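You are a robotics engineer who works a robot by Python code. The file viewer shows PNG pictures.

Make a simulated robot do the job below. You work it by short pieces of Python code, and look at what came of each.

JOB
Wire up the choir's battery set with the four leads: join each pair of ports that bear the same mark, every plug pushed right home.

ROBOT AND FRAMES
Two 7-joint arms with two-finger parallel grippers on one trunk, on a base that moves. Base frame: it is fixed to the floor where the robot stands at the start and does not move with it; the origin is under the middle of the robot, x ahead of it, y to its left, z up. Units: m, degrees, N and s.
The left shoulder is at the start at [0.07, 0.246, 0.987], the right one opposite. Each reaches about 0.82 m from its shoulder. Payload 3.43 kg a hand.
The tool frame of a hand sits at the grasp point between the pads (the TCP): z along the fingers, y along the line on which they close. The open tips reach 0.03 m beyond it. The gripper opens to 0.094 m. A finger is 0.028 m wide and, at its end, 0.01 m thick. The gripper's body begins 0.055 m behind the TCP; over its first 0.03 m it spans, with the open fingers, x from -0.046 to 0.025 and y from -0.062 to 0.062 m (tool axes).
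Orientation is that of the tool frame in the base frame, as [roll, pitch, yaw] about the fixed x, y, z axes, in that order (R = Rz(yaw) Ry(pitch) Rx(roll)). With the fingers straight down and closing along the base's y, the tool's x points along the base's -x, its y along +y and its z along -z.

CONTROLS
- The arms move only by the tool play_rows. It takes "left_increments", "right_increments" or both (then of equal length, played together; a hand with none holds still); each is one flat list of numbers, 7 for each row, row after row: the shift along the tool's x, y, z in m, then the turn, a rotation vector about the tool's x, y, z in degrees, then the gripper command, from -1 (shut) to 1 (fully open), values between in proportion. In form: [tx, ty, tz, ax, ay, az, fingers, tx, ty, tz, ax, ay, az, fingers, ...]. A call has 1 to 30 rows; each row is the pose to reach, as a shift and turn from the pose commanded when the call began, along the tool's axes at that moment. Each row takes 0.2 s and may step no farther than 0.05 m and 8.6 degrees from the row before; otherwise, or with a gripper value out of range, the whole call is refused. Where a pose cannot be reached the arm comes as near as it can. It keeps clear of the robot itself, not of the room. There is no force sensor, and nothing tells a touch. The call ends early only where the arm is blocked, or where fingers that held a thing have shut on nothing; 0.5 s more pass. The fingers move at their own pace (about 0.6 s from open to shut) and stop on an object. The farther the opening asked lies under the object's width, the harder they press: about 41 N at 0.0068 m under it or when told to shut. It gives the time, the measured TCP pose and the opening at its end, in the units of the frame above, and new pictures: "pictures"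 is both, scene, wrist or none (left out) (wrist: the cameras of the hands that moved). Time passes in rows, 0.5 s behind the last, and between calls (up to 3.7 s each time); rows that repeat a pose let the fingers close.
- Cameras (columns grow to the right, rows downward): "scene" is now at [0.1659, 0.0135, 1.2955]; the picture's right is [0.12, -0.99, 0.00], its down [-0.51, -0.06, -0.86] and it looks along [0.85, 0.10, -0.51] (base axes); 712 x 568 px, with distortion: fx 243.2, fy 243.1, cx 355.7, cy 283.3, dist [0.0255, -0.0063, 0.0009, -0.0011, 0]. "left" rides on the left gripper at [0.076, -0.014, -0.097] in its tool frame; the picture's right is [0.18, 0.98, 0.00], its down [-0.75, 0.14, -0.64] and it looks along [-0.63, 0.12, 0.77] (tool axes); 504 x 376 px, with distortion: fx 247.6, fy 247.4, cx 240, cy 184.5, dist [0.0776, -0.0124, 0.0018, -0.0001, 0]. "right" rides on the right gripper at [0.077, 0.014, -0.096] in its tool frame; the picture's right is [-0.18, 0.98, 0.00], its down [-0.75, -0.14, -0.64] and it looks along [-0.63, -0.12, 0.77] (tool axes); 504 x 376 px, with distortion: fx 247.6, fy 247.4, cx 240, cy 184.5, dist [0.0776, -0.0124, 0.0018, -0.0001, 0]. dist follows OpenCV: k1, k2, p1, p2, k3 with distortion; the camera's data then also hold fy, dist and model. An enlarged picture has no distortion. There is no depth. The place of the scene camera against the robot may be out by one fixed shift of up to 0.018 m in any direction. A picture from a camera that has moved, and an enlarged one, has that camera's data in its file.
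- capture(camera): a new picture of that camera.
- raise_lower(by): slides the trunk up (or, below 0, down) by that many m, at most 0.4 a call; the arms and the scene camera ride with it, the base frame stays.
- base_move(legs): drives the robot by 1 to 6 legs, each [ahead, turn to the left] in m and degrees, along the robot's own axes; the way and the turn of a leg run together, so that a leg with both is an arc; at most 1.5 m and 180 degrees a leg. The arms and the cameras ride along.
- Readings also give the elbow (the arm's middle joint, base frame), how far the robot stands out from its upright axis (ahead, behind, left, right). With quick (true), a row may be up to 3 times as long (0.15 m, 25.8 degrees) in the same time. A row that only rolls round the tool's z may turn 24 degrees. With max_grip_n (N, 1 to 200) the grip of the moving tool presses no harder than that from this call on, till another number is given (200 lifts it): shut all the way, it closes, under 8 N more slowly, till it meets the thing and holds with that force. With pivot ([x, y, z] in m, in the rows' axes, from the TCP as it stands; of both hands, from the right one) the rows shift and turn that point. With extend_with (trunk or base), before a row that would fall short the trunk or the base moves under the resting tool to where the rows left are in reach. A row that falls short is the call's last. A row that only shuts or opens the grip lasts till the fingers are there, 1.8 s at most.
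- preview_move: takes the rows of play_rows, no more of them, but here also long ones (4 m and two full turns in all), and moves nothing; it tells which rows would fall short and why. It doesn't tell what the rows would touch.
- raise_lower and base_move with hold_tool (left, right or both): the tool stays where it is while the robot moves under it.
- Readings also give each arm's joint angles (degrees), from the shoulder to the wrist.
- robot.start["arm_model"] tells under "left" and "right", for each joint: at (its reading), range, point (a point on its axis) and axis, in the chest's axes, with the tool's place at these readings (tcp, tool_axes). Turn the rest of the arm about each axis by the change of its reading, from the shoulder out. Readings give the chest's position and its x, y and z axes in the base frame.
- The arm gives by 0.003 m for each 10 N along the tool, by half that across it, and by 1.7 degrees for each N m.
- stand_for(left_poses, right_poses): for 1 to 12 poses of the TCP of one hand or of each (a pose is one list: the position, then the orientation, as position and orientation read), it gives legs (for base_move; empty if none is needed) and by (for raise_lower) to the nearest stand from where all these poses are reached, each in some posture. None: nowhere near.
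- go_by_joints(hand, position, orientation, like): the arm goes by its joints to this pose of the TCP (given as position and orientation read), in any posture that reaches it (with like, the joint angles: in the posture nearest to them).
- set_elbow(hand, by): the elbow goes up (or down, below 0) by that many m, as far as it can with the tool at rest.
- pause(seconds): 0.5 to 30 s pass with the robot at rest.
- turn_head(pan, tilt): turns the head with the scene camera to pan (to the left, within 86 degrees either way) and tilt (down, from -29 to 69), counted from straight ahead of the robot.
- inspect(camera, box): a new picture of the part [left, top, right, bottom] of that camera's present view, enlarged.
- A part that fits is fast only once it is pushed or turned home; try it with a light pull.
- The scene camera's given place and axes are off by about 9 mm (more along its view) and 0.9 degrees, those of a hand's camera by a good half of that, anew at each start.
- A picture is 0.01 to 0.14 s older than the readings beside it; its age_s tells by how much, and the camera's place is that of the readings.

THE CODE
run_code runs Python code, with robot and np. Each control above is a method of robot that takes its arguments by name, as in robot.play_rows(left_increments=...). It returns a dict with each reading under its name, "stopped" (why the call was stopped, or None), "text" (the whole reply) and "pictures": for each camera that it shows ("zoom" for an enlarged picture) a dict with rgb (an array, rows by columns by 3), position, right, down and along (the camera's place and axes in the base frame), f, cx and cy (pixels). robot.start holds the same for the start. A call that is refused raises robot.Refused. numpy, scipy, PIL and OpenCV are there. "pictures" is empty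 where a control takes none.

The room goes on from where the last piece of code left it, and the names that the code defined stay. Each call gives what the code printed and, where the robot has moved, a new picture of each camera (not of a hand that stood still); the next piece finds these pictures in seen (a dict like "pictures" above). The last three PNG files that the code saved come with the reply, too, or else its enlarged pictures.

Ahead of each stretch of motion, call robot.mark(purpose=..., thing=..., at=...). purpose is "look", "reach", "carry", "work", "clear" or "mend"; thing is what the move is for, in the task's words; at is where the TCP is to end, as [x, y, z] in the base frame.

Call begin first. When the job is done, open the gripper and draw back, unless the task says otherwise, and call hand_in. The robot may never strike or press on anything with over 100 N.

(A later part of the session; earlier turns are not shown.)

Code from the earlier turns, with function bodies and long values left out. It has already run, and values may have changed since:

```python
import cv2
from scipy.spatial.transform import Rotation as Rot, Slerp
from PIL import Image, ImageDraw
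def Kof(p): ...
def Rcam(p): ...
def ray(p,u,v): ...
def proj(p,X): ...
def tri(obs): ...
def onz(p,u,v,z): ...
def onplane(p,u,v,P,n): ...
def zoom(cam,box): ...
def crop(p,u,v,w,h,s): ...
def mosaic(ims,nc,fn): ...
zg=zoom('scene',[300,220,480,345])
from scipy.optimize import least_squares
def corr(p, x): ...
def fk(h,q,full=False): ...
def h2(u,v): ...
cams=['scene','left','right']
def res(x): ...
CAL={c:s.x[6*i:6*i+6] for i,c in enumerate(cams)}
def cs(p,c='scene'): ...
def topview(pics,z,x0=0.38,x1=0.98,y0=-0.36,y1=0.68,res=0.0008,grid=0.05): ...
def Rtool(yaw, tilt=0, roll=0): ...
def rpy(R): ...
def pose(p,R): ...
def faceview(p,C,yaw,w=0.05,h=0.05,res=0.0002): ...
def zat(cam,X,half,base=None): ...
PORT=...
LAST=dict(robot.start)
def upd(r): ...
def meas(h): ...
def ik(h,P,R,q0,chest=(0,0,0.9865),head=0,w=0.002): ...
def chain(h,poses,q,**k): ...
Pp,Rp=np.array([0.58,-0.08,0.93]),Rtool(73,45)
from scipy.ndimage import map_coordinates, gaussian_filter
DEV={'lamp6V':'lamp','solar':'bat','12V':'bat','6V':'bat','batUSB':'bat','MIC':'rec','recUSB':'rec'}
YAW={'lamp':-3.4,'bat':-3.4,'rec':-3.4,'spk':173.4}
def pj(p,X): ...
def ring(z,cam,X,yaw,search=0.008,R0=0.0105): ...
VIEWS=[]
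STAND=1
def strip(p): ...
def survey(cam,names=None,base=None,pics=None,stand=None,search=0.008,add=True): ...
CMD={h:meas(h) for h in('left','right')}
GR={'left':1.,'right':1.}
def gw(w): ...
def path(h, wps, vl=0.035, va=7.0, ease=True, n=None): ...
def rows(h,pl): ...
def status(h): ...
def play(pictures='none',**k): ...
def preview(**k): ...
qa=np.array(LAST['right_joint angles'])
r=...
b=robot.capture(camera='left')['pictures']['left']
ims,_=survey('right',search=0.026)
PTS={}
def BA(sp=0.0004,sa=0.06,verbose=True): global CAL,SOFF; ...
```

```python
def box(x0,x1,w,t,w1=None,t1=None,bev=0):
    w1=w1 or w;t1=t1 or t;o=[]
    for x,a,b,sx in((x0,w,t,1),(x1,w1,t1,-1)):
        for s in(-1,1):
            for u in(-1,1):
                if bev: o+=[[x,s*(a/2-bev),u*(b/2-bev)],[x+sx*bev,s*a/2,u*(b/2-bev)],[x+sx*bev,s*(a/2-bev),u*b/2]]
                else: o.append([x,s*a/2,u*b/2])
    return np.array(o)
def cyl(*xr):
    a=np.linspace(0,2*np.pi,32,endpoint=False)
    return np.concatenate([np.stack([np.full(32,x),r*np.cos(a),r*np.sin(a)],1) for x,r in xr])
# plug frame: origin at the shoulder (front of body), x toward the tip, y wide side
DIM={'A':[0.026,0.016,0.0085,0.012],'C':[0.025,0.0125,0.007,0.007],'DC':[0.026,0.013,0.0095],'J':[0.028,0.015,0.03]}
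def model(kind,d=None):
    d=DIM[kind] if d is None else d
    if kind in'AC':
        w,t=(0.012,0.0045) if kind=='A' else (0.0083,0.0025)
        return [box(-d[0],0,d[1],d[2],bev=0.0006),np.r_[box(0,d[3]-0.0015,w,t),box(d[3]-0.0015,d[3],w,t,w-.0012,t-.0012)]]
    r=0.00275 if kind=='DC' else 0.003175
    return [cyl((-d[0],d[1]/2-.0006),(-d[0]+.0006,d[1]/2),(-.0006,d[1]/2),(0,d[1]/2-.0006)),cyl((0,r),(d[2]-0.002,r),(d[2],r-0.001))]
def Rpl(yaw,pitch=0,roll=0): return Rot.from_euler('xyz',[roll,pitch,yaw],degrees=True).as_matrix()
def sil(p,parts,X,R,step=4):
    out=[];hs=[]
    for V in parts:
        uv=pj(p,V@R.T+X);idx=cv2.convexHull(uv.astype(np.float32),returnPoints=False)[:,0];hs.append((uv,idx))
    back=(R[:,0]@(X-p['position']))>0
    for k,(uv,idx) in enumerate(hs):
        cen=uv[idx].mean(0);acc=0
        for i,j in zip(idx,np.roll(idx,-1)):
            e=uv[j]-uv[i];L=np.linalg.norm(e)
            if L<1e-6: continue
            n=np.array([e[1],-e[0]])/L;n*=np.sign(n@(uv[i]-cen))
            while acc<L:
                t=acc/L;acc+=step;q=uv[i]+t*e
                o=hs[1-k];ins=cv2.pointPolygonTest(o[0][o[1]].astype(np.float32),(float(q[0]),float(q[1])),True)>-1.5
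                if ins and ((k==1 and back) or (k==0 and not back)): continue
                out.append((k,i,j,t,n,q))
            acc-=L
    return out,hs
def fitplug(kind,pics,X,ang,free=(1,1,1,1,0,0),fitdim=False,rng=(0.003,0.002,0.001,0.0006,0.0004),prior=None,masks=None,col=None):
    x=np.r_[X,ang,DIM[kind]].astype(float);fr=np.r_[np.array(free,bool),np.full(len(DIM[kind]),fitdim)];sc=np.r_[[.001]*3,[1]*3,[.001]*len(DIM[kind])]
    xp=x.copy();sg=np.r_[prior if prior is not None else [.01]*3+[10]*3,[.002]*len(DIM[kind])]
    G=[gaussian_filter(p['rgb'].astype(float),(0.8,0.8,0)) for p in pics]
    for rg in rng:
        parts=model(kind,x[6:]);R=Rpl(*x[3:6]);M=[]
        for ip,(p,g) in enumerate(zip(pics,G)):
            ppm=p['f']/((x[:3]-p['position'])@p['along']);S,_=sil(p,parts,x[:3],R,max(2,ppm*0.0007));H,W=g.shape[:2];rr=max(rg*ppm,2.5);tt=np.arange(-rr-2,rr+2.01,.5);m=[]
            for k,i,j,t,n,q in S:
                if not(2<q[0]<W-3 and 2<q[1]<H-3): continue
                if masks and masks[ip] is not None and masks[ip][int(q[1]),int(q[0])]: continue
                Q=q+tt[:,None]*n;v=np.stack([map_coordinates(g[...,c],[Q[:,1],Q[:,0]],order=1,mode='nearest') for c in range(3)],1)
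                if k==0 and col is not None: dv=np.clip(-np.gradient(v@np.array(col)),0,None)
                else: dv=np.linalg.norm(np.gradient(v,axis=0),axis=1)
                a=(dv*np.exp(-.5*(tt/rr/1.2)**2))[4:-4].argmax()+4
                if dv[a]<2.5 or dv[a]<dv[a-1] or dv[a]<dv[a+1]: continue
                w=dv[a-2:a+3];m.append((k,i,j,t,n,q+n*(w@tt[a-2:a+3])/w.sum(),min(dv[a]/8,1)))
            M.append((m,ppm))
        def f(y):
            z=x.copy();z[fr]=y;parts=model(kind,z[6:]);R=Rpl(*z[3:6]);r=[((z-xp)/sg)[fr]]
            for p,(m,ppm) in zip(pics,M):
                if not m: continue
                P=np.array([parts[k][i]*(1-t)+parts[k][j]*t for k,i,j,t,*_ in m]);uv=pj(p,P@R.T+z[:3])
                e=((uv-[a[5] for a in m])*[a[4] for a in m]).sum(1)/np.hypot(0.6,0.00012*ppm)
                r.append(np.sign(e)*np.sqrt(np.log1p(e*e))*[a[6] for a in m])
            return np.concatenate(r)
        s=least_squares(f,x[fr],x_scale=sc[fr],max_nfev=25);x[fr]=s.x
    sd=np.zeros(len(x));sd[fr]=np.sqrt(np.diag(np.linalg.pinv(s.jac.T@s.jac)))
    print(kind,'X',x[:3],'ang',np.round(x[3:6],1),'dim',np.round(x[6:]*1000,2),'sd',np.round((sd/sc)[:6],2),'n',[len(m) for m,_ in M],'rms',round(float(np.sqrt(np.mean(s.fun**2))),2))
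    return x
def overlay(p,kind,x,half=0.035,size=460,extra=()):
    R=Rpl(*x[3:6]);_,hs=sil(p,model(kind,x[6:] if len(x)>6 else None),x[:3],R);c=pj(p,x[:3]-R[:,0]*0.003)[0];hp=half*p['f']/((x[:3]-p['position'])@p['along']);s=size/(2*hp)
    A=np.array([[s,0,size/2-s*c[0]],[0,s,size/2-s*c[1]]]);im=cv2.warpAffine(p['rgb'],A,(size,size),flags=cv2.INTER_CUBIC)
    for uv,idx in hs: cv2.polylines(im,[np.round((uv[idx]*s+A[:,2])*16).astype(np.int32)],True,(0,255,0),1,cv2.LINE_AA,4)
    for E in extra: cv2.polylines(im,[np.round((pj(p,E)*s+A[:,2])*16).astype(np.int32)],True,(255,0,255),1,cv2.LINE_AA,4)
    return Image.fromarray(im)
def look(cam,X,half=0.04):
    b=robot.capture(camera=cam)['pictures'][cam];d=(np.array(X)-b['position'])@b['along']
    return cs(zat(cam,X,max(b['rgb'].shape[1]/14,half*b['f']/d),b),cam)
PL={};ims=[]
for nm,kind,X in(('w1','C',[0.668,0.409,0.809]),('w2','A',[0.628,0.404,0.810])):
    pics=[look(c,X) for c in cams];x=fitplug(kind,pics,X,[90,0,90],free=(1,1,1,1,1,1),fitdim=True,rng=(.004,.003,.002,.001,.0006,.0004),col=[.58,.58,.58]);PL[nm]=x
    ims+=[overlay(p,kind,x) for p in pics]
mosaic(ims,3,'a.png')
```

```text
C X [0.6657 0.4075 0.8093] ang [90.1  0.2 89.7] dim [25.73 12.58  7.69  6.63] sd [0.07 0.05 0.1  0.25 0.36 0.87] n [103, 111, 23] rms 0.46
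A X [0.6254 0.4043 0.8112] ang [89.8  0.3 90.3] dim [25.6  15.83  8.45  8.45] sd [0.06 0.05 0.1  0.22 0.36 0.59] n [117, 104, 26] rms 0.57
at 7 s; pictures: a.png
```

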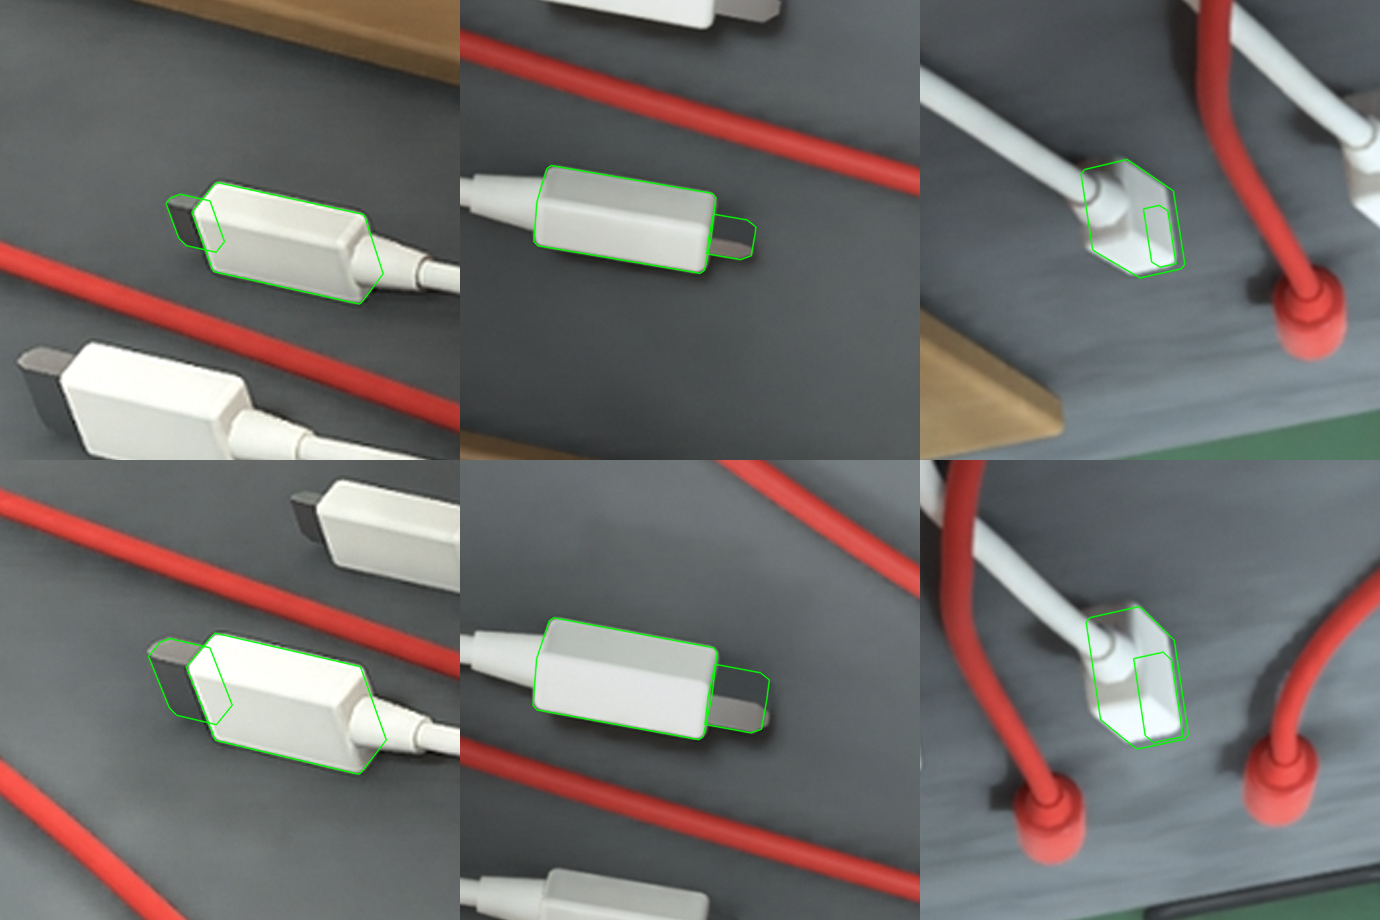

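```python
COL={'w':[.58,.58,.58],'r':[.82,-.41,-.41],'y':[.5,.4,-.77],'b':[-.7,0,.7]}
KIND={'w1':'C','w2':'A','r1':'DC','r2':'DC','y1':'DC','y2':'DC','b1':'J','b2':'J'}
ims=[]
for nm,X,yaw,cc in(('r1',[0.663,0.517,0.8095],82,cams),('r2',[0.623,0.525,0.8095],80,cams),('b1',[0.533,0.467,0.8105],97,cams[:2]),('b2',[0.494,0.462,0.8105],97,cams[:2]),('y1',[0.633,0.051,0.8095],88,cams),('y2',[0.593,0.054,0.8095],88,cams)):
    pics=[look(c,X,0.045) for c in cc];x=fitplug(KIND[nm],pics,X,[yaw,0,0],free=(1,1,1,1,1,0),fitdim=True,rng=(.004,.003,.002,.001,.0006,.0004),col=COL[nm[0]]);PL[nm]=x
    ims+=[overlay(p,KIND[nm],x,size=350) for p in pics]
mosaic(ims,4,'a.png')
P=np.array([0.6457,0.393,0.875])
robot.mark(purpose='reach',thing='the white USB lead',at=P.tolist())
r=play(left=path('left',[(P+[-0.005,0,0.04],Rtool(88,0),-1),(P,Rtool(90,0),-1)]))
```

```text
DC X [0.664  0.5165 0.8094] ang [79.2 -1.   0. ] dim [26.22 11.88  8.08] sd [0.09 0.07 0.14 0.32 0.53 0.  ] n [89, 93, 8] rms 0.43
DC X [0.6246 0.5243 0.8097] ang [79.1 -0.6  0. ] dim [26.19 11.85  8.17] sd [0.07 0.07 0.13 0.28 0.53 0.  ] n [91, 93, 9] rms 0.4
J X [0.5363 0.4671 0.8107] ang [96.8  0.5  0. ] dim [26.09 13.87 29.41] sd [0.03 0.05 0.07 0.09 0.21 0.  ] n [146, 163] rms 0.46
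J X [0.4968 0.462  0.8104] ang [96.8  1.3  0. ] dim [25.88 13.89 29.66] sd [0.02 0.05 0.07 0.06 0.21 0.  ] n [135, 173] rms 0.51
DC X [0.6354 0.0498 0.8077] ang [84.5 -0.4  0. ] dim [26.37 12.02  7.73] sd [0.05 0.06 0.07 0.22 0.3  0.  ] n [94, 0, 80] rms 0.45
DC X [0.5953 0.0535 0.8077] ang [83.4  2.9  0. ] dim [25.98 11.95  7.92] sd [0.04 0.07 0.07 0.2  0.36 0.  ] n [96, 0, 64] rms 0.48
left at [0.6468 0.3906 0.8733] off mm [ 1.1 -2.4 -1.7] deg [-0.2 -0.   0. ] w 0.0002 q [139.5, -10.5, -35.3, 89.3, 54.3, -75.4, 72.1] elb [0.3965, 0.2096, 1.1866] chest [0.1203, 0.0007, 0.9857] t 10.4
["left joints allow a turn about the tool's z of: [310.0, -100.0]"]
at 10 s; pictures: scene, left, a.png
```

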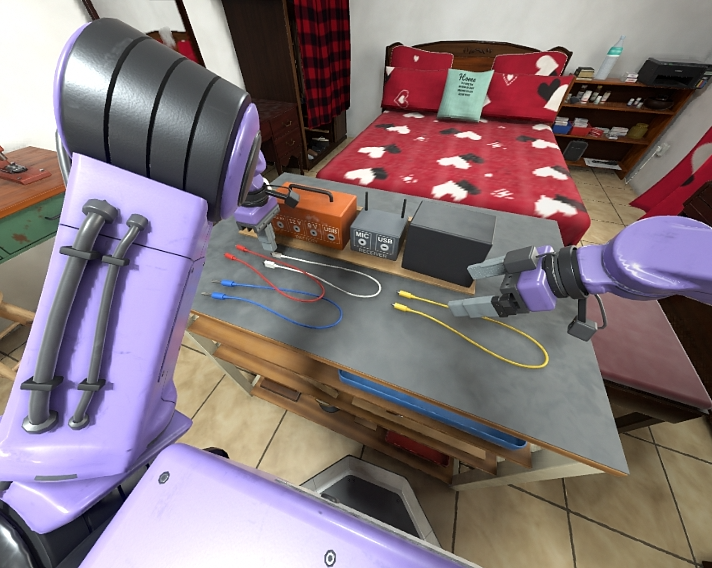

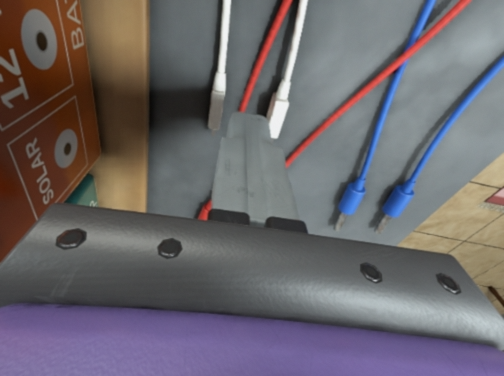

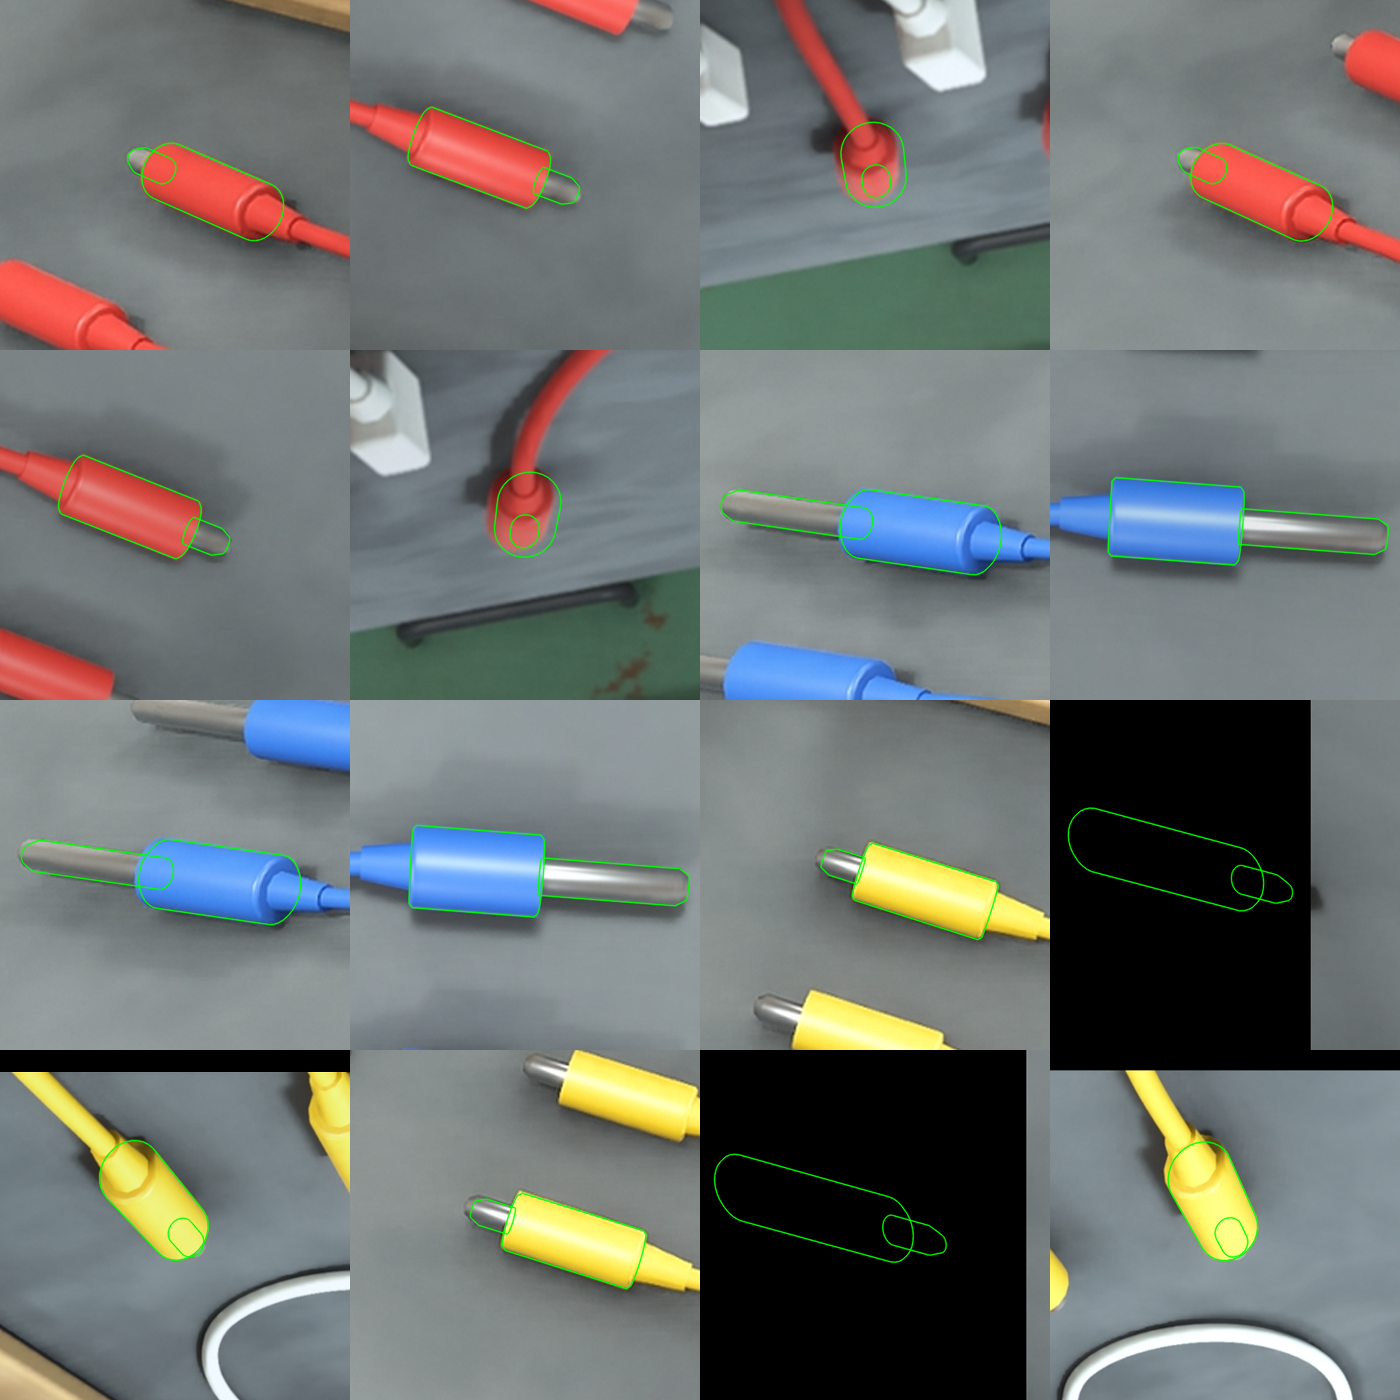

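```python
DIM.update({'A':[0.026,0.016,0.0085,0.0087],'C':[0.026,0.0124,0.0075,0.0066],'DC':[0.026,0.012,0.008],'J':[0.026,0.014,0.030]})
ims,_=survey('left',['solar','12V']);mosaic(ims,3,'c.png')
BA(sp=0.0006)
def fingerwire(P,R,w):
    E=[]
    for s in(-1,1):
        for z in (0.03,):
            E.append(np.array([[x,s*y,z] for x,y in((-.014,w/2),(.014,w/2),(.014,w/2+.01),(-.014,w/2+.01))])@R.T+P)
    return E
def ov2(p,C,E,half=0.035,size=600):
    c=pj(p,C)[0];hp=half*p['f']/((C-p['position'])@p['along']);s=size/(2*hp)
    A=np.array([[s,0,size/2-s*c[0]],[0,s,size/2-s*c[1]]]);im=cv2.warpAffine(p['rgb'],A,(size,size),flags=cv2.INTER_CUBIC)
    q=dict(p);q.update(rgb=im.copy(),f=p['f']*s,cx=p['cx']*s+A[0,2],cy=p['cy']*s+A[1,2])
    for e in E: cv2.polylines(im,[np.round(pj(q,e)*16).astype(np.int32)],True,(255,0,255),1,cv2.LINE_AA,4)
    return Image.fromarray(im),q
P,R=meas('left');C=P+R@[0,0,0.02]
FP=[ov2(look(c,C,0.055),C,fingerwire(P,R,0),0.04,650) for c in cams]
mosaic([a for a,b in FP],3,'a.png')
Image.fromarray(look('right',P+[0,0,0.05],0.17)['rgb'][::-1,::-1]).resize((1008,752),Image.BICUBIC).save('b.png')
```

```text
left solar 72 r 11.10 d mm [ 0.   0.3 -4.6]
left 12V 72 r 11.09 d mm [-0.1 -2.1 -4.9]
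scene [-7.5  7.8  3. ] [-0.49 -0.09  0.35] sd [2.8 2.9 2. ] [0.26 0.22 0.13]
left [-4.4  5.7  3.6] [-0.54  0.25 -0.41] sd [1.2 1.5 1.6] [0.19 0.12 0.13]
right [-1.2 -2.5 -2.6] [-0.1   0.13  0.08] sd [1.7 1.8 1.7] [0.1  0.15 0.14]
lamp6V [0.7539 0.5014 0.8526] [1.5 0.9 1.8]
solar [0.7417 0.4125 0.8527] [1.1 1.  1.7]
12V [0.7385 0.3605 0.8527] [1.  1.  1.7]
6V [0.7354 0.3086 0.8527] [1.  1.1 1.7]
batUSB [0.7323 0.2567 0.8527] [1.  1.1 1.7]
recUSB [0.7335 0.1125 0.8527] [1.  1.3 1.6]
MIC [0.7371 0.1723 0.8527] [1.  1.3 1.6]
cost 11.0 n 94 stands [[ 0.0004 -0.002   0.0015]] rms noise 0.16 0.017
at 10 s; pictures: c.png, a.png, b.png
```

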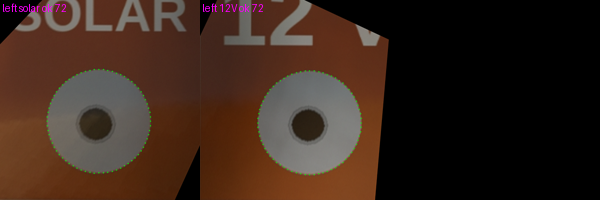

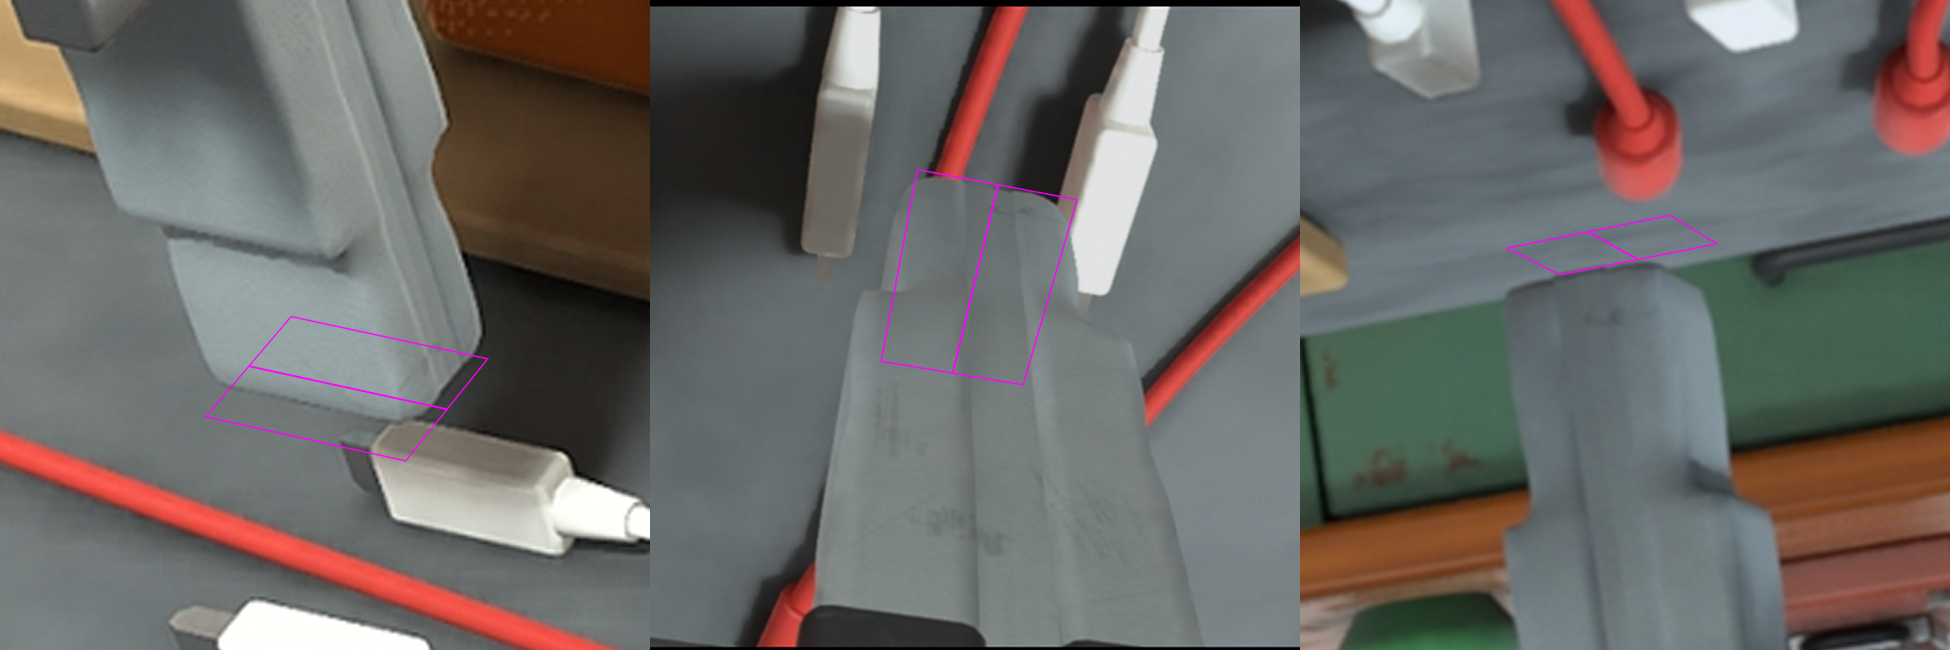

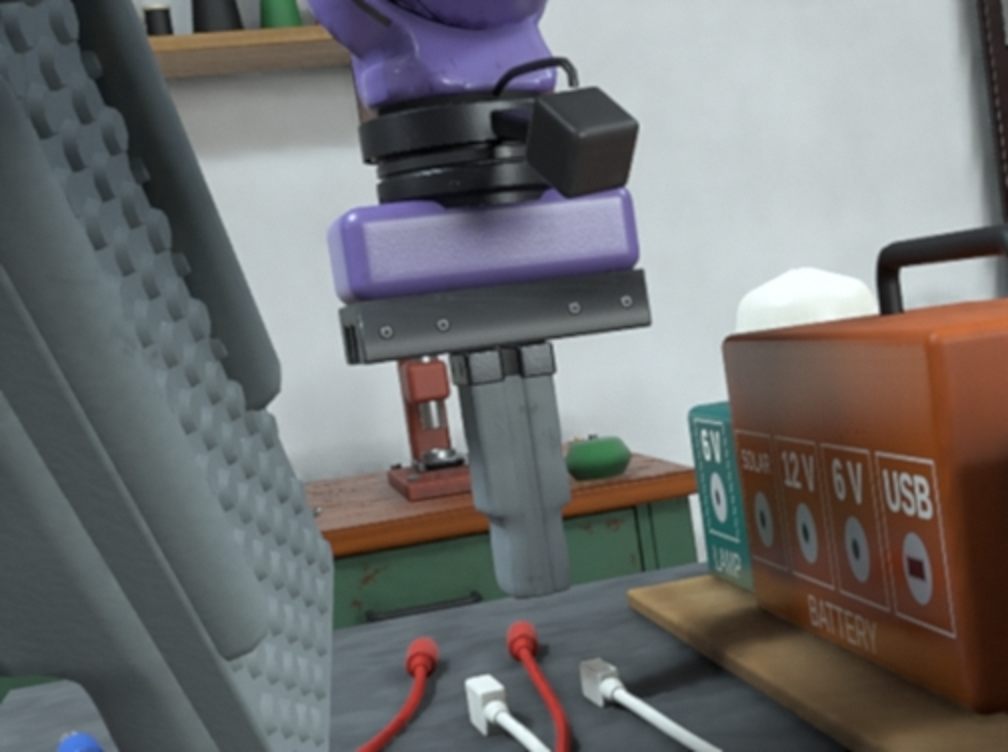

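```python
SCR=np.array([[0.021,y,-0.0625] for y in(-.0395,-.0215,.0215,.0395)])
def sub(p,c,hp,size):
    s=size/(2*hp);A=np.array([[s,0,size/2-s*c[0]],[0,s,size/2-s*c[1]]]);q=dict(p)
    q.update(rgb=cv2.warpAffine(p['rgb'],A,(size,size),flags=cv2.INTER_CUBIC),f=p['f']*s,cx=p['cx']*s+A[0,2],cy=p['cy']*s+A[1,2]);return q
def gridim(q,lab='',st=20):
    I=Image.fromarray(q['rgb']);d=ImageDraw.Draw(I,'RGBA');n=I.size[0]
    for t in range(0,n,st):
        for u in range(0,I.size[1],st): d.point([(t,u),(t+1,u),(t-1,u),(t,u+1),(t,u-1)],fill=(255,255,0,255) if t%100==0 and u%100==0 else (0,255,0,160))
    d.text((2,2),lab,fill=(255,0,255));return I
st0=(np.array(robot.start['right_position']),Rot.from_euler('xyz',robot.start['right_orientation'],degrees=True).as_matrix())
SV=[];ims=[]
for cam,h,T,z0 in(('left','left',meas('left'),None),('right','right',meas('right'),None),('right','left',meas('left'),None),('scene','left',meas('left'),None),('scene','right',st0,zg)):
    b=robot.capture(camera=cam)['pictures'][cam] if z0 is None else None;qs=[]
    for k in range(4):
        X=T[0]+T[1]@SCR[k];z=z0 or zat(cam,X,42,b);p=cs(z,cam)
        q=sub(z,pj(p,X)[0],0.008*p['f']/((X-p['position'])@p['along']),240);qs.append(q);ims.append(gridim(q,'%s %s %d'%(cam,h,k)))
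    SV.append((cam,h,T,qs))
mosaic(ims,4,'a.png');print('ok')
```

```text
ok
at 10 s; pictures: a.png
```

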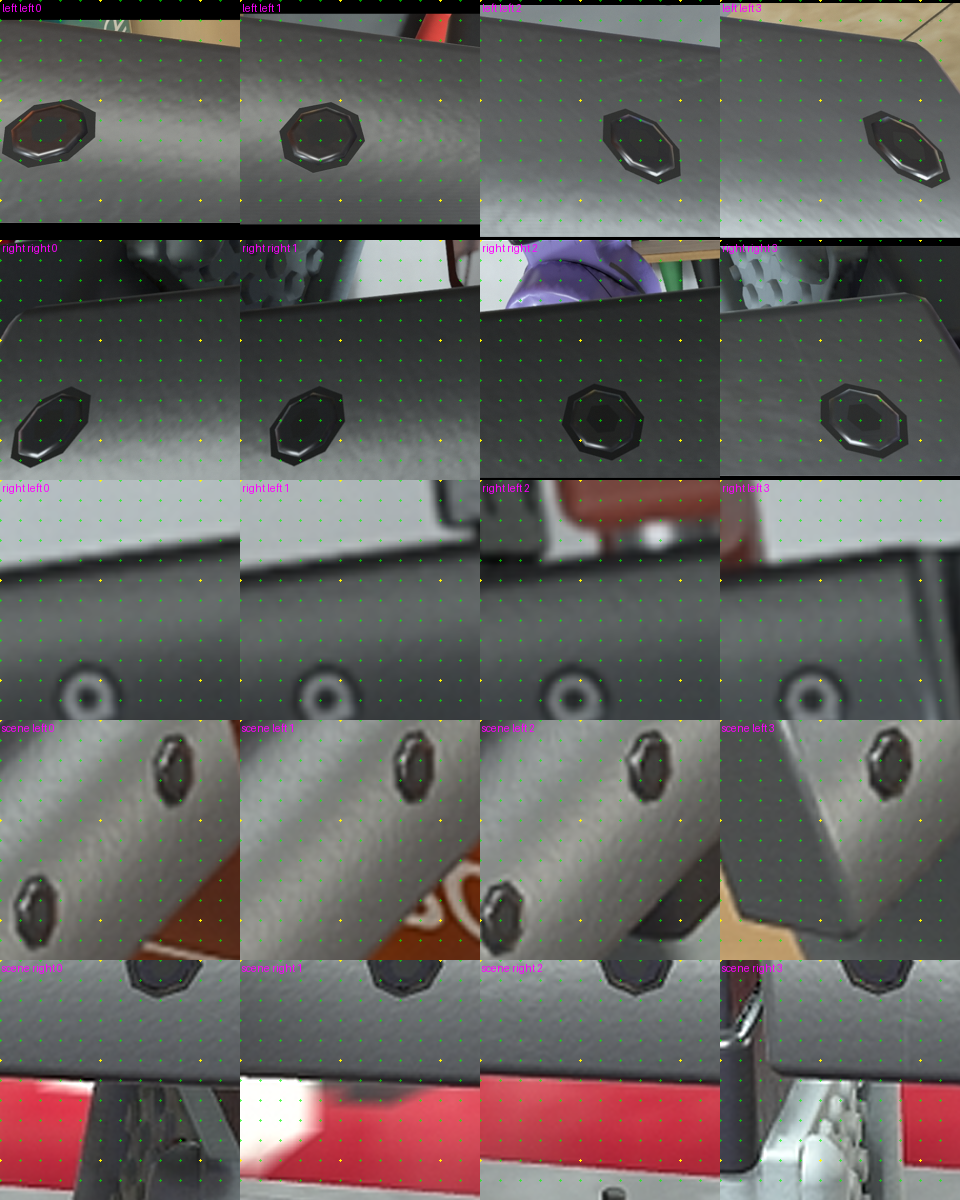

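```python
clicks=[[(49,133.5),(322,137),(642,146),(906,149.5)],[(51,427),(307,426),(603,421.5),(864.5,421)],[(87,697),(326,698),(573,699),(811,699)],[(173,771),(414,767),(649,766),(889,764)],[(164,961),(405,961),(637,959),(877,959)]]
def nz(q,u,v): return np.array([(u-q['cx'])/q['f'],(v-q['cy'])/q['f']])
_,Vr=survey('right');_,Vs=survey('scene',['6V','batUSB','MIC','recUSB','12V'])
Vl=[V for V in VIEWS if V['cam']=='left'][-1];Vs0=[V for V in VIEWS if V['cam']=='scene' and V['stand']==0][0]
for i,((cam,h,T,qs),V) in enumerate(zip(SV,(Vl,Vr,Vr,Vs,Vs0))):
    V.setdefault('tool',[]).append((h,T,np.array([nz(q,u-240*k-.5,v-240*i-.5) for k,(q,(u,v)) in enumerate(zip(qs,clicks[i]))]),(Vl if h=='left' else (Vr if i==1 else [W for W in VIEWS if W['cam']=='right' and W['stand']==0][0]))))
EX=np.array([0.021,0.0395,0.0215,-0.066,0.0105,0,0,0])
def BA(sp=0.0006,sa=0.07,verbose=True):
    global EX
    pn=[k for k in PORT if any(k in V['obs'] for V in VIEWS)];xn=[k for k in PTS if any(k in V['pts'] for V in VIEWS)]
    stands=sorted({V['stand'] for V in VIEWS}-{STAND});nv=len(VIEWS);R0=[];ids=[id(V) for V in VIEWS]
    for V in VIEWS: U,_,Vt=np.linalg.svd(Rcam(V['pose']));R0.append(U@Vt)
    def unpack(x):
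        i=26;P=x[i:i+3*len(pn)].reshape(-1,3);i+=3*len(pn);Q=x[i:i+3*len(xn)].reshape(-1,3);i+=3*len(xn)
        S=x[i:i+3*len(stands)].reshape(-1,3);i+=3*len(stands);return x[:18].reshape(3,6),P,Q,S,x[i:].reshape(-1,6),x[18:26]
    def f(x):
        C,P,Q,S,N,E=unpack(x);r=[C[0,:3]/.012,C[0,3:]/np.radians(.6),(C[1:,:3]/.0035).ravel(),(C[1:,3:]/np.radians(.4)).ravel(),(S/[.01,.01,.02]).ravel(),(N[:,:3]/sp).ravel(),(N[:,3:]/np.radians(sa)).ravel(),(E[4:]-[.0105,0,0,0])/[.0002,.001,.001,.001]]
        RC=Rot.from_rotvec(C[:,3:]).as_matrix();RN=Rot.from_rotvec(N[:,3:]).as_matrix()
        sc=np.array([[E[0],y,E[3]] for y in(-E[1],-E[2],E[2],E[1])])
        for j,V in enumerate(VIEWS):
            ci=cams.index(V['cam']);o=V['pose']['position']+R0[j]@C[ci,:3]+N[j,:3];R=RN[j]@R0[j]@RC[ci]
            for h,T,ob,W in V.get('tool',[]):
                jj=ids.index(id(W));c0=W['pose']['position'];X=(sc@T[1].T+T[0]-c0)@RN[jj].T+c0+N[jj,:3]
                c=(X-o)@R;r.append(((c[:,:2]/c[:,2:]-ob)/np.hypot(0.0006,0.0001/c[:,2:])).ravel())
            if V['stand']!=STAND:
                s=S[stands.index(V['stand'])];c_,s_=np.cos(s[2]),np.sin(s[2]);Rz=np.array([[c_,-s_,0],[s_,c_,0],[0,0,1]]);o=Rz@o+[s[0],s[1],0];R=Rz@R
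            for k,ob in V['obs'].items():
                X=P[pn.index(k)];c=(X-o)@R;r.append((c[:2]/c[2]-ob['c'])/(np.hypot(0.0002,0.00006/c[2])*(1 if ob['n']>60 else 2.5)))
                if ob['n']>60:
                    yw=np.radians(YAW[DEV[k]]);n=np.array([np.cos(yw),np.sin(yw),0]);d=np.c_[ob['edge'][::2],np.ones(len(ob['edge'][::2]))]@R.T
                    W=o+d*(((X-o)@n)/(d@n))[:,None];ci_=abs((X-o)@n)/np.linalg.norm(X-o)
                    r.append([(np.linalg.norm(W-X,axis=1).mean()-E[4]-E[5+ci]*c[2]*0.1)/(0.00002+0.00005*c[2]/ci_)])
            for k,(ob,sg) in V['pts'].items():
                c=(Q[xn.index(k)]-o)@R;r.append((c[:2]/c[2]-ob)/sg)
        for d in set(DEV.values()):
            zz=[P[i,2] for i,k in enumerate(pn) if DEV[k]==d]
            if len(zz)>1: r.append((np.array(zz)-np.mean(zz))/0.0001)
        r.append((P-np.array([PORT[k] for k in pn])).ravel()/0.05)
        return np.concatenate(r)
    x0=np.concatenate([CAL[c] for c in cams]+[EX]+[PORT[k] for k in pn]+[PTS[k] for k in xn]+[np.zeros(3*len(stands))]+[V.get('N',np.zeros(6)) for V in VIEWS])
    s=least_squares(f,x0,x_scale=0.001,max_nfev=12);C,P,Q,S,N,EX=unpack(s.x);sd=unpack(np.sqrt(np.diag(np.linalg.pinv(s.jac.T@s.jac))))
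    for i,c in enumerate(cams):
        CAL[c]=C[i].copy()
        if verbose: print(c,np.round(C[i,:3]*1000,1),np.round(np.degrees(C[i,3:]),2),'sd',np.round(sd[0][i,:3]*1000,1),np.round(np.degrees(sd[0][i,3:]),2))
    for i,k in enumerate(pn):
        PORT[k]=P[i].copy()
        if verbose: print(k,P[i],np.round(sd[1][i]*1000,1))
    for i,k in enumerate(xn): PTS[k]=Q[i].copy()
    for j,V in enumerate(VIEWS): V['N']=N[j].copy()
    print('cost',round(s.cost,1),'n',len(s.fun)-len(x0),'stands',S,'EX',np.round(EX*1000,2),'rms noise',np.round(N[:,:3].std()*1000,2),np.round(np.degrees(N[:,3:].std()),3))
BA()
def cv_(p,V):
    q=cs(p,V['cam']);N=V['N'];q['position']=q['position']+N[:3];q['right'],q['down'],q['along']=(Rot.from_rotvec(N[3:]).as_matrix()@Rcam(q)).T;return q
CUR={'left':Vl,'right':Vr,'scene':Vs}
def look(cam,X,half=0.04):
    b=robot.capture(camera=cam)['pictures'][cam];d=(np.array(X)-b['position'])@b['along']
    z=zat(cam,X,max(b['rgb'].shape[1]/14,half*b['f']/d),b);V=CUR.get(cam)
    return cv_(z,V) if V is not None and 'N' in V and np.allclose(V['pose']['position'],b['position'],atol=1e-6) else cs(z,cam)
print([np.round(V['N'][:3]*1000,1) for V in CUR.values()])
P,R=meas('left');P=P+Vl['N'][:3];C=P+R@[0,0,0.02]
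FP=[ov2(look(c,C,0.055),C,fingerwire(P,R,0),0.04,460) for c in cams];ims=[a for a,b in FP]
for nm in('w1','w2'):
    X=PL[nm][:3];pics=[look(c,X) for c in cams];x=fitplug(KIND[nm],pics,X,[90,0,90],free=(1,1,1,1,0,0),rng=(.004,.003,.002,.001,.0006,.0004),col=COL['w']);PL[nm]=x
    ims+=[overlay(p,KIND[nm],x) for p in pics]
mosaic(ims,3,'a.png')
```

```text
right lamp6V 60 r 10.95 d mm [-0.1 -1.1  2.2]
right solar 56 r 10.64 d mm [-0.1 -1.1  1.8]
right 12V 61 r 10.63 d mm [-0.1 -1.2  1.7]
right 6V 71 r 10.65 d mm [-0.  -0.8  1.5]
right batUSB 72 r 10.64 d mm [-0.  -0.7  1.4]
right recUSB 72 r 10.68 d mm [-0.  -0.4  1. ]
right MIC 72 r 10.65 d mm [-0.  -0.5  1.2]
scene 6V 72 r 10.59 d mm [-0.  -0.  -0.3]
scene batUSB 72 r 10.59 d mm [-0.  -0.1 -0.3]
scene MIC 72 r 10.61 d mm [-0.  -0.1 -0.3]
scene recUSB 72 r 10.66 d mm [-0.  -0.2 -0.3]
scene 12V 72 r 10.59 d mm [ 0.   0.  -0.2]
scene [-10.1  11.8   2.2] [-0.15  0.01  0.23] sd [0.7 1.2 1.2] [0.08 0.07 0.06]
left [-3.3  8.3  4.2] [-0.28  0.28 -0.42] sd [0.2 1.  0.9] [0.09 0.07 0.06]
right [-0.4 -2.7 -3.2] [-0.07  0.18 -0.01] sd [0.1 0.9 0.9] [0.06 0.06 0.06]
lamp6V [0.7523 0.5024 0.8532] [0.7 0.6 1. ]
solar [0.7405 0.4138 0.8529] [0.6 0.5 1. ]
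12V [0.7375 0.3619 0.8529] [0.5 0.5 1. ]
6V [0.7344 0.3099 0.8529] [0.5 0.5 1. ]
batUSB [0.7314 0.258  0.8528] [0.5 0.5 1. ]
recUSB [0.7329 0.1137 0.8527] [0.5 0.5 0.9]
MIC [0.7365 0.1736 0.8528] [0.5 0.5 0.9]
cost 31.9 n 206 stands [[-0.0006 -0.0022  0.0012]] EX [ 23.56  39.22  21.51 -68.1   10.62  -0.27   1.38   2.1 ] rms noise 0.32 0.029
[array([ 0.4, -0.3, -0.4]), array([-0.2,  0.1,  0. ]), array([ 0.4,  0.2, -0.2])]
C X [0.6652 0.4065 0.8098] ang [90.4  0.  90. ] dim [26.  12.4  7.5  6.6] sd [0.04 0.05 0.05 0.13 0.   0.  ] n [97, 56, 53] rms 0.52
A X [0.6254 0.4036 0.811 ] ang [90.  0. 90.] dim [26.  16.   8.5  8.7] sd [0.03 0.05 0.04 0.13 0.   0.  ] n [121, 70, 59] rms 0.62
at 10 s; pictures: a.png
```

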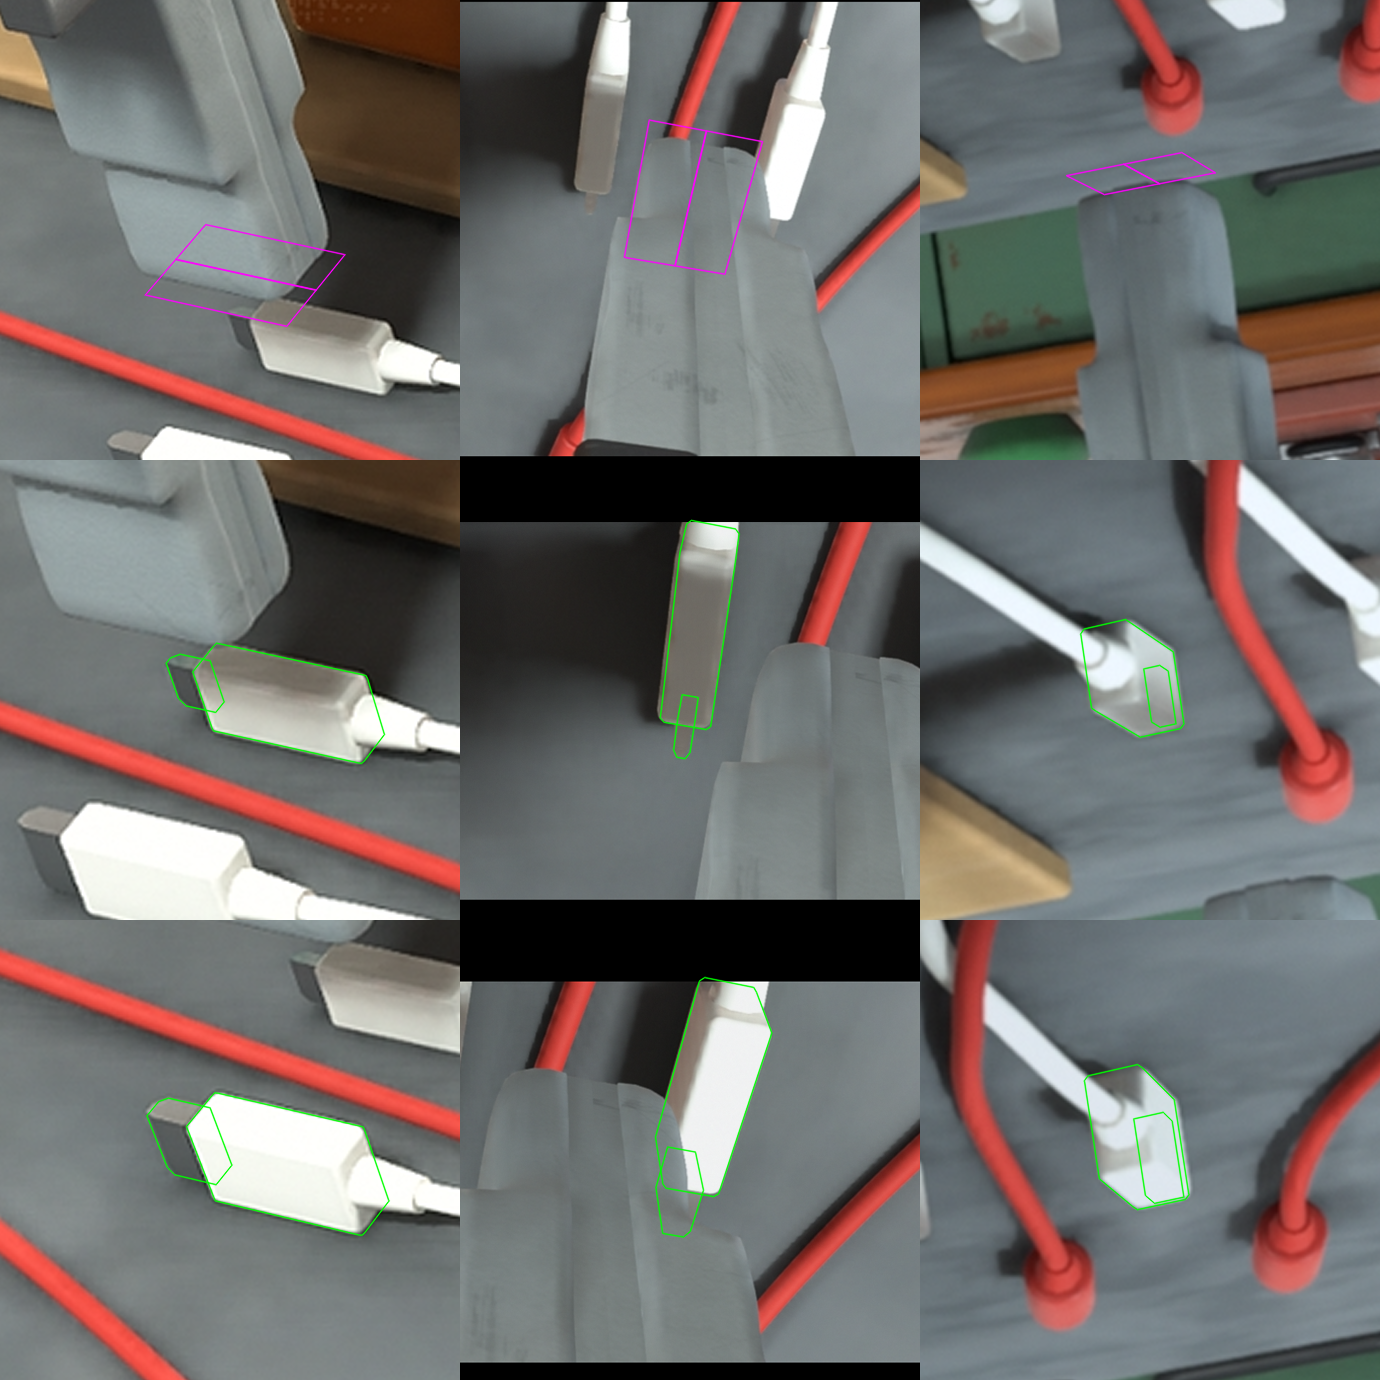

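```python
_ls=least_squares
def BA2(**k):
    global least_squares
    def wrap(f,x0,**kw): return _ls(lambda x:np.r_[f(x),(x[21]+0.0643)/0.0003],x0,**kw)
    least_squares=wrap
    try: BA(**k)
    finally: least_squares=_ls
BA2(sp=0.0007)
print([np.round(V['N'][:3]*1000,1) for V in VIEWS])
P,R=meas('left');P=P+Vl['N'][:3];C=P+R@[0,0,0.02];print(P)
FP=[ov2(look(c,C,0.055),C,fingerwire(P,R,0),0.04,460) for c in cams];ims=[a for a,b in FP]
for nm in('w1','w2'):
    X=PL[nm][:3]-[0,0,.003];pics=[look(c,X) for c in cams];x=fitplug(KIND[nm],pics,X,[90,0,90],free=(1,1,1,1,0,0),rng=(.004,.003,.002,.001,.0006,.0004),col=COL['w']);PL[nm]=x
    ims+=[overlay(p,KIND[nm],x) for p in pics]
mosaic(ims,3,'a.png')
```

```text
scene [-10.1  14.3   5. ] [-0.11 -0.01  0.24] sd [0.8 0.9 0.8] [0.08 0.08 0.06]
left [-3.1  5.6  6.8] [-0.33  0.24 -0.41] sd [0.2 0.5 0.4] [0.09 0.08 0.06]
right [-0.5 -5.3 -0.6] [-0.08  0.2   0.  ] sd [0.2 0.5 0.5] [0.06 0.06 0.06]
lamp6V [0.7517 0.502  0.8505] [0.7 0.7 0.7]
solar [0.74   0.4135 0.8502] [0.6 0.6 0.6]
12V [0.7369 0.3617 0.8502] [0.5 0.6 0.6]
6V [0.7339 0.3098 0.8502] [0.5 0.5 0.6]
batUSB [0.7308 0.258  0.8502] [0.5 0.5 0.6]
recUSB [0.7321 0.1139 0.8502] [0.5 0.6 0.5]
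MIC [0.7357 0.1736 0.8502] [0.5 0.6 0.6]
cost 34.7 n 207 stands [[-0.0007 -0.002   0.001 ]] EX [ 23.98  39.15  21.48 -64.5   10.58  -0.1    1.6    2.13] rms noise 0.45 0.03
[array([ 0.5,  0.2, -0.2]), array([-0.8,  0.1,  0.2]), array([-0. , -0.2, -0.1]), array([-1.6, -0. , -0.1]), array([ 0.4, -0. ,  0.1]), array([1.2, 0.1, 0.5]), array([ 0.3, -0. ,  0. ]), array([-0.4,  0. , -0.1]), array([ 0.1, -0.1,  0.2]), array([-0.4, -0.2, -0.2]), array([ 0.7,  0.2, -0.2])]
[0.6469 0.3905 0.8735]
C X [0.6649 0.4062 0.8073] ang [90.3  0.  90. ] dim [26.  12.4  7.5  6.6] sd [0.04 0.05 0.05 0.13 0.   0.  ] n [103, 55, 47] rms 0.49
A X [0.6252 0.4035 0.8083] ang [90.1  0.  90. ] dim [26.  16.   8.5  8.7] sd [0.03 0.05 0.03 0.13 0.   0.  ] n [120, 69, 54] rms 0.57
at 10 s; pictures: a.png
```

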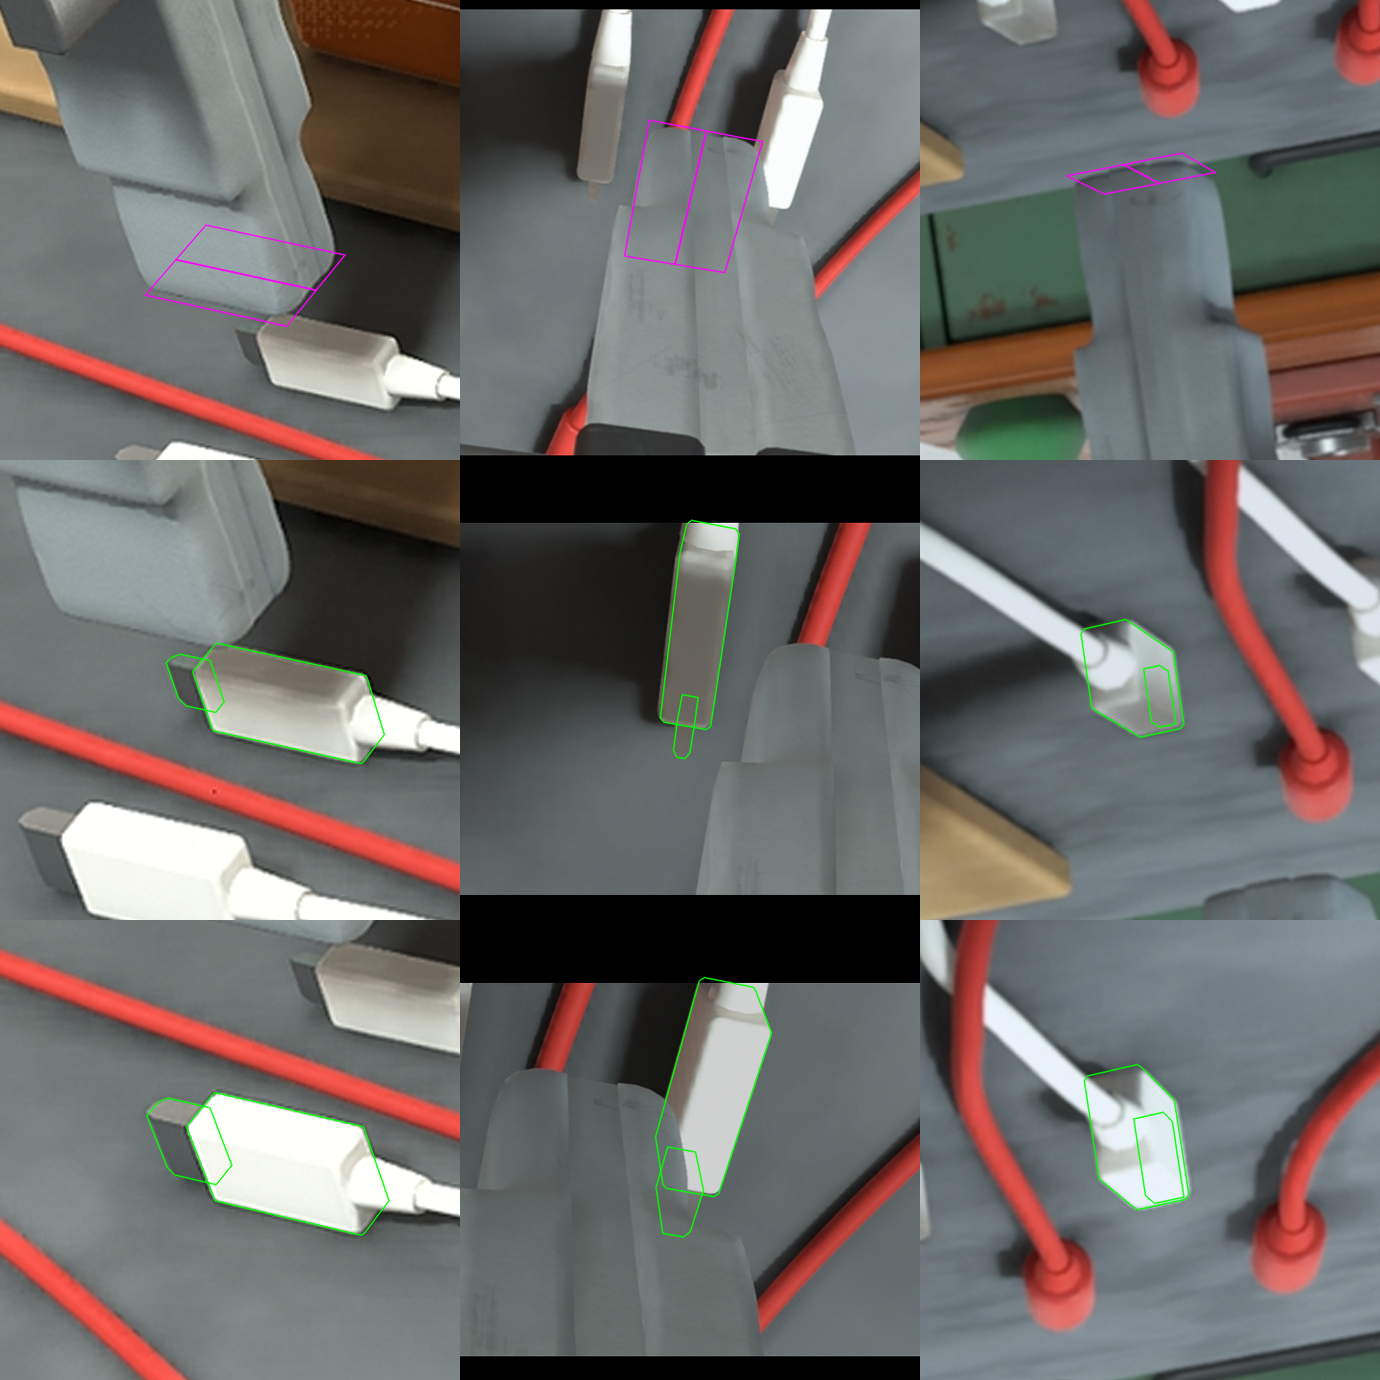

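```python
ZT=0.8005
CMD['left']=(P.copy(),CMD['left'][1])
T=np.array([0.6453,0.3915,ZT+0.037]);R=Rtool(90,0)
robot.mark(purpose='work',thing='tip the white USB plugs flat',at=T.tolist())
pl=path('left',[(T,R,-1)],vl=0.018)
pl+=[(T,R,-1)]+[(T+[0,0,dz],R,gw(w)) for w,dz in((0.014,0),(0.024,0.0005),(0.034,0.001),(0.043,0.0015),(0.05,0.002))]
r=play(left=pl)
C=np.array([0.645,0.392,0.81])
mosaic([ov2(look(c,C,0.08),C,[],0.06,650)[0] for c in cams],3,'a.png')
```

```text
left at [0.6462 0.3944 0.8402] off mm [0.9 2.9 0.7] deg [-0.2 -0.1 -0.1] w 0.0499 q [136.7, -9.6, -34.4, 90.9, 54.0, -69.9, 68.9] elb [0.4058, 0.2123, 1.1786] chest [0.1205, 0.001, 0.9857] t 12.9
["left joints allow a turn about the tool's z of: [310.0, -100.0]"]
at 13 s; pictures: scene, left, a.png
```

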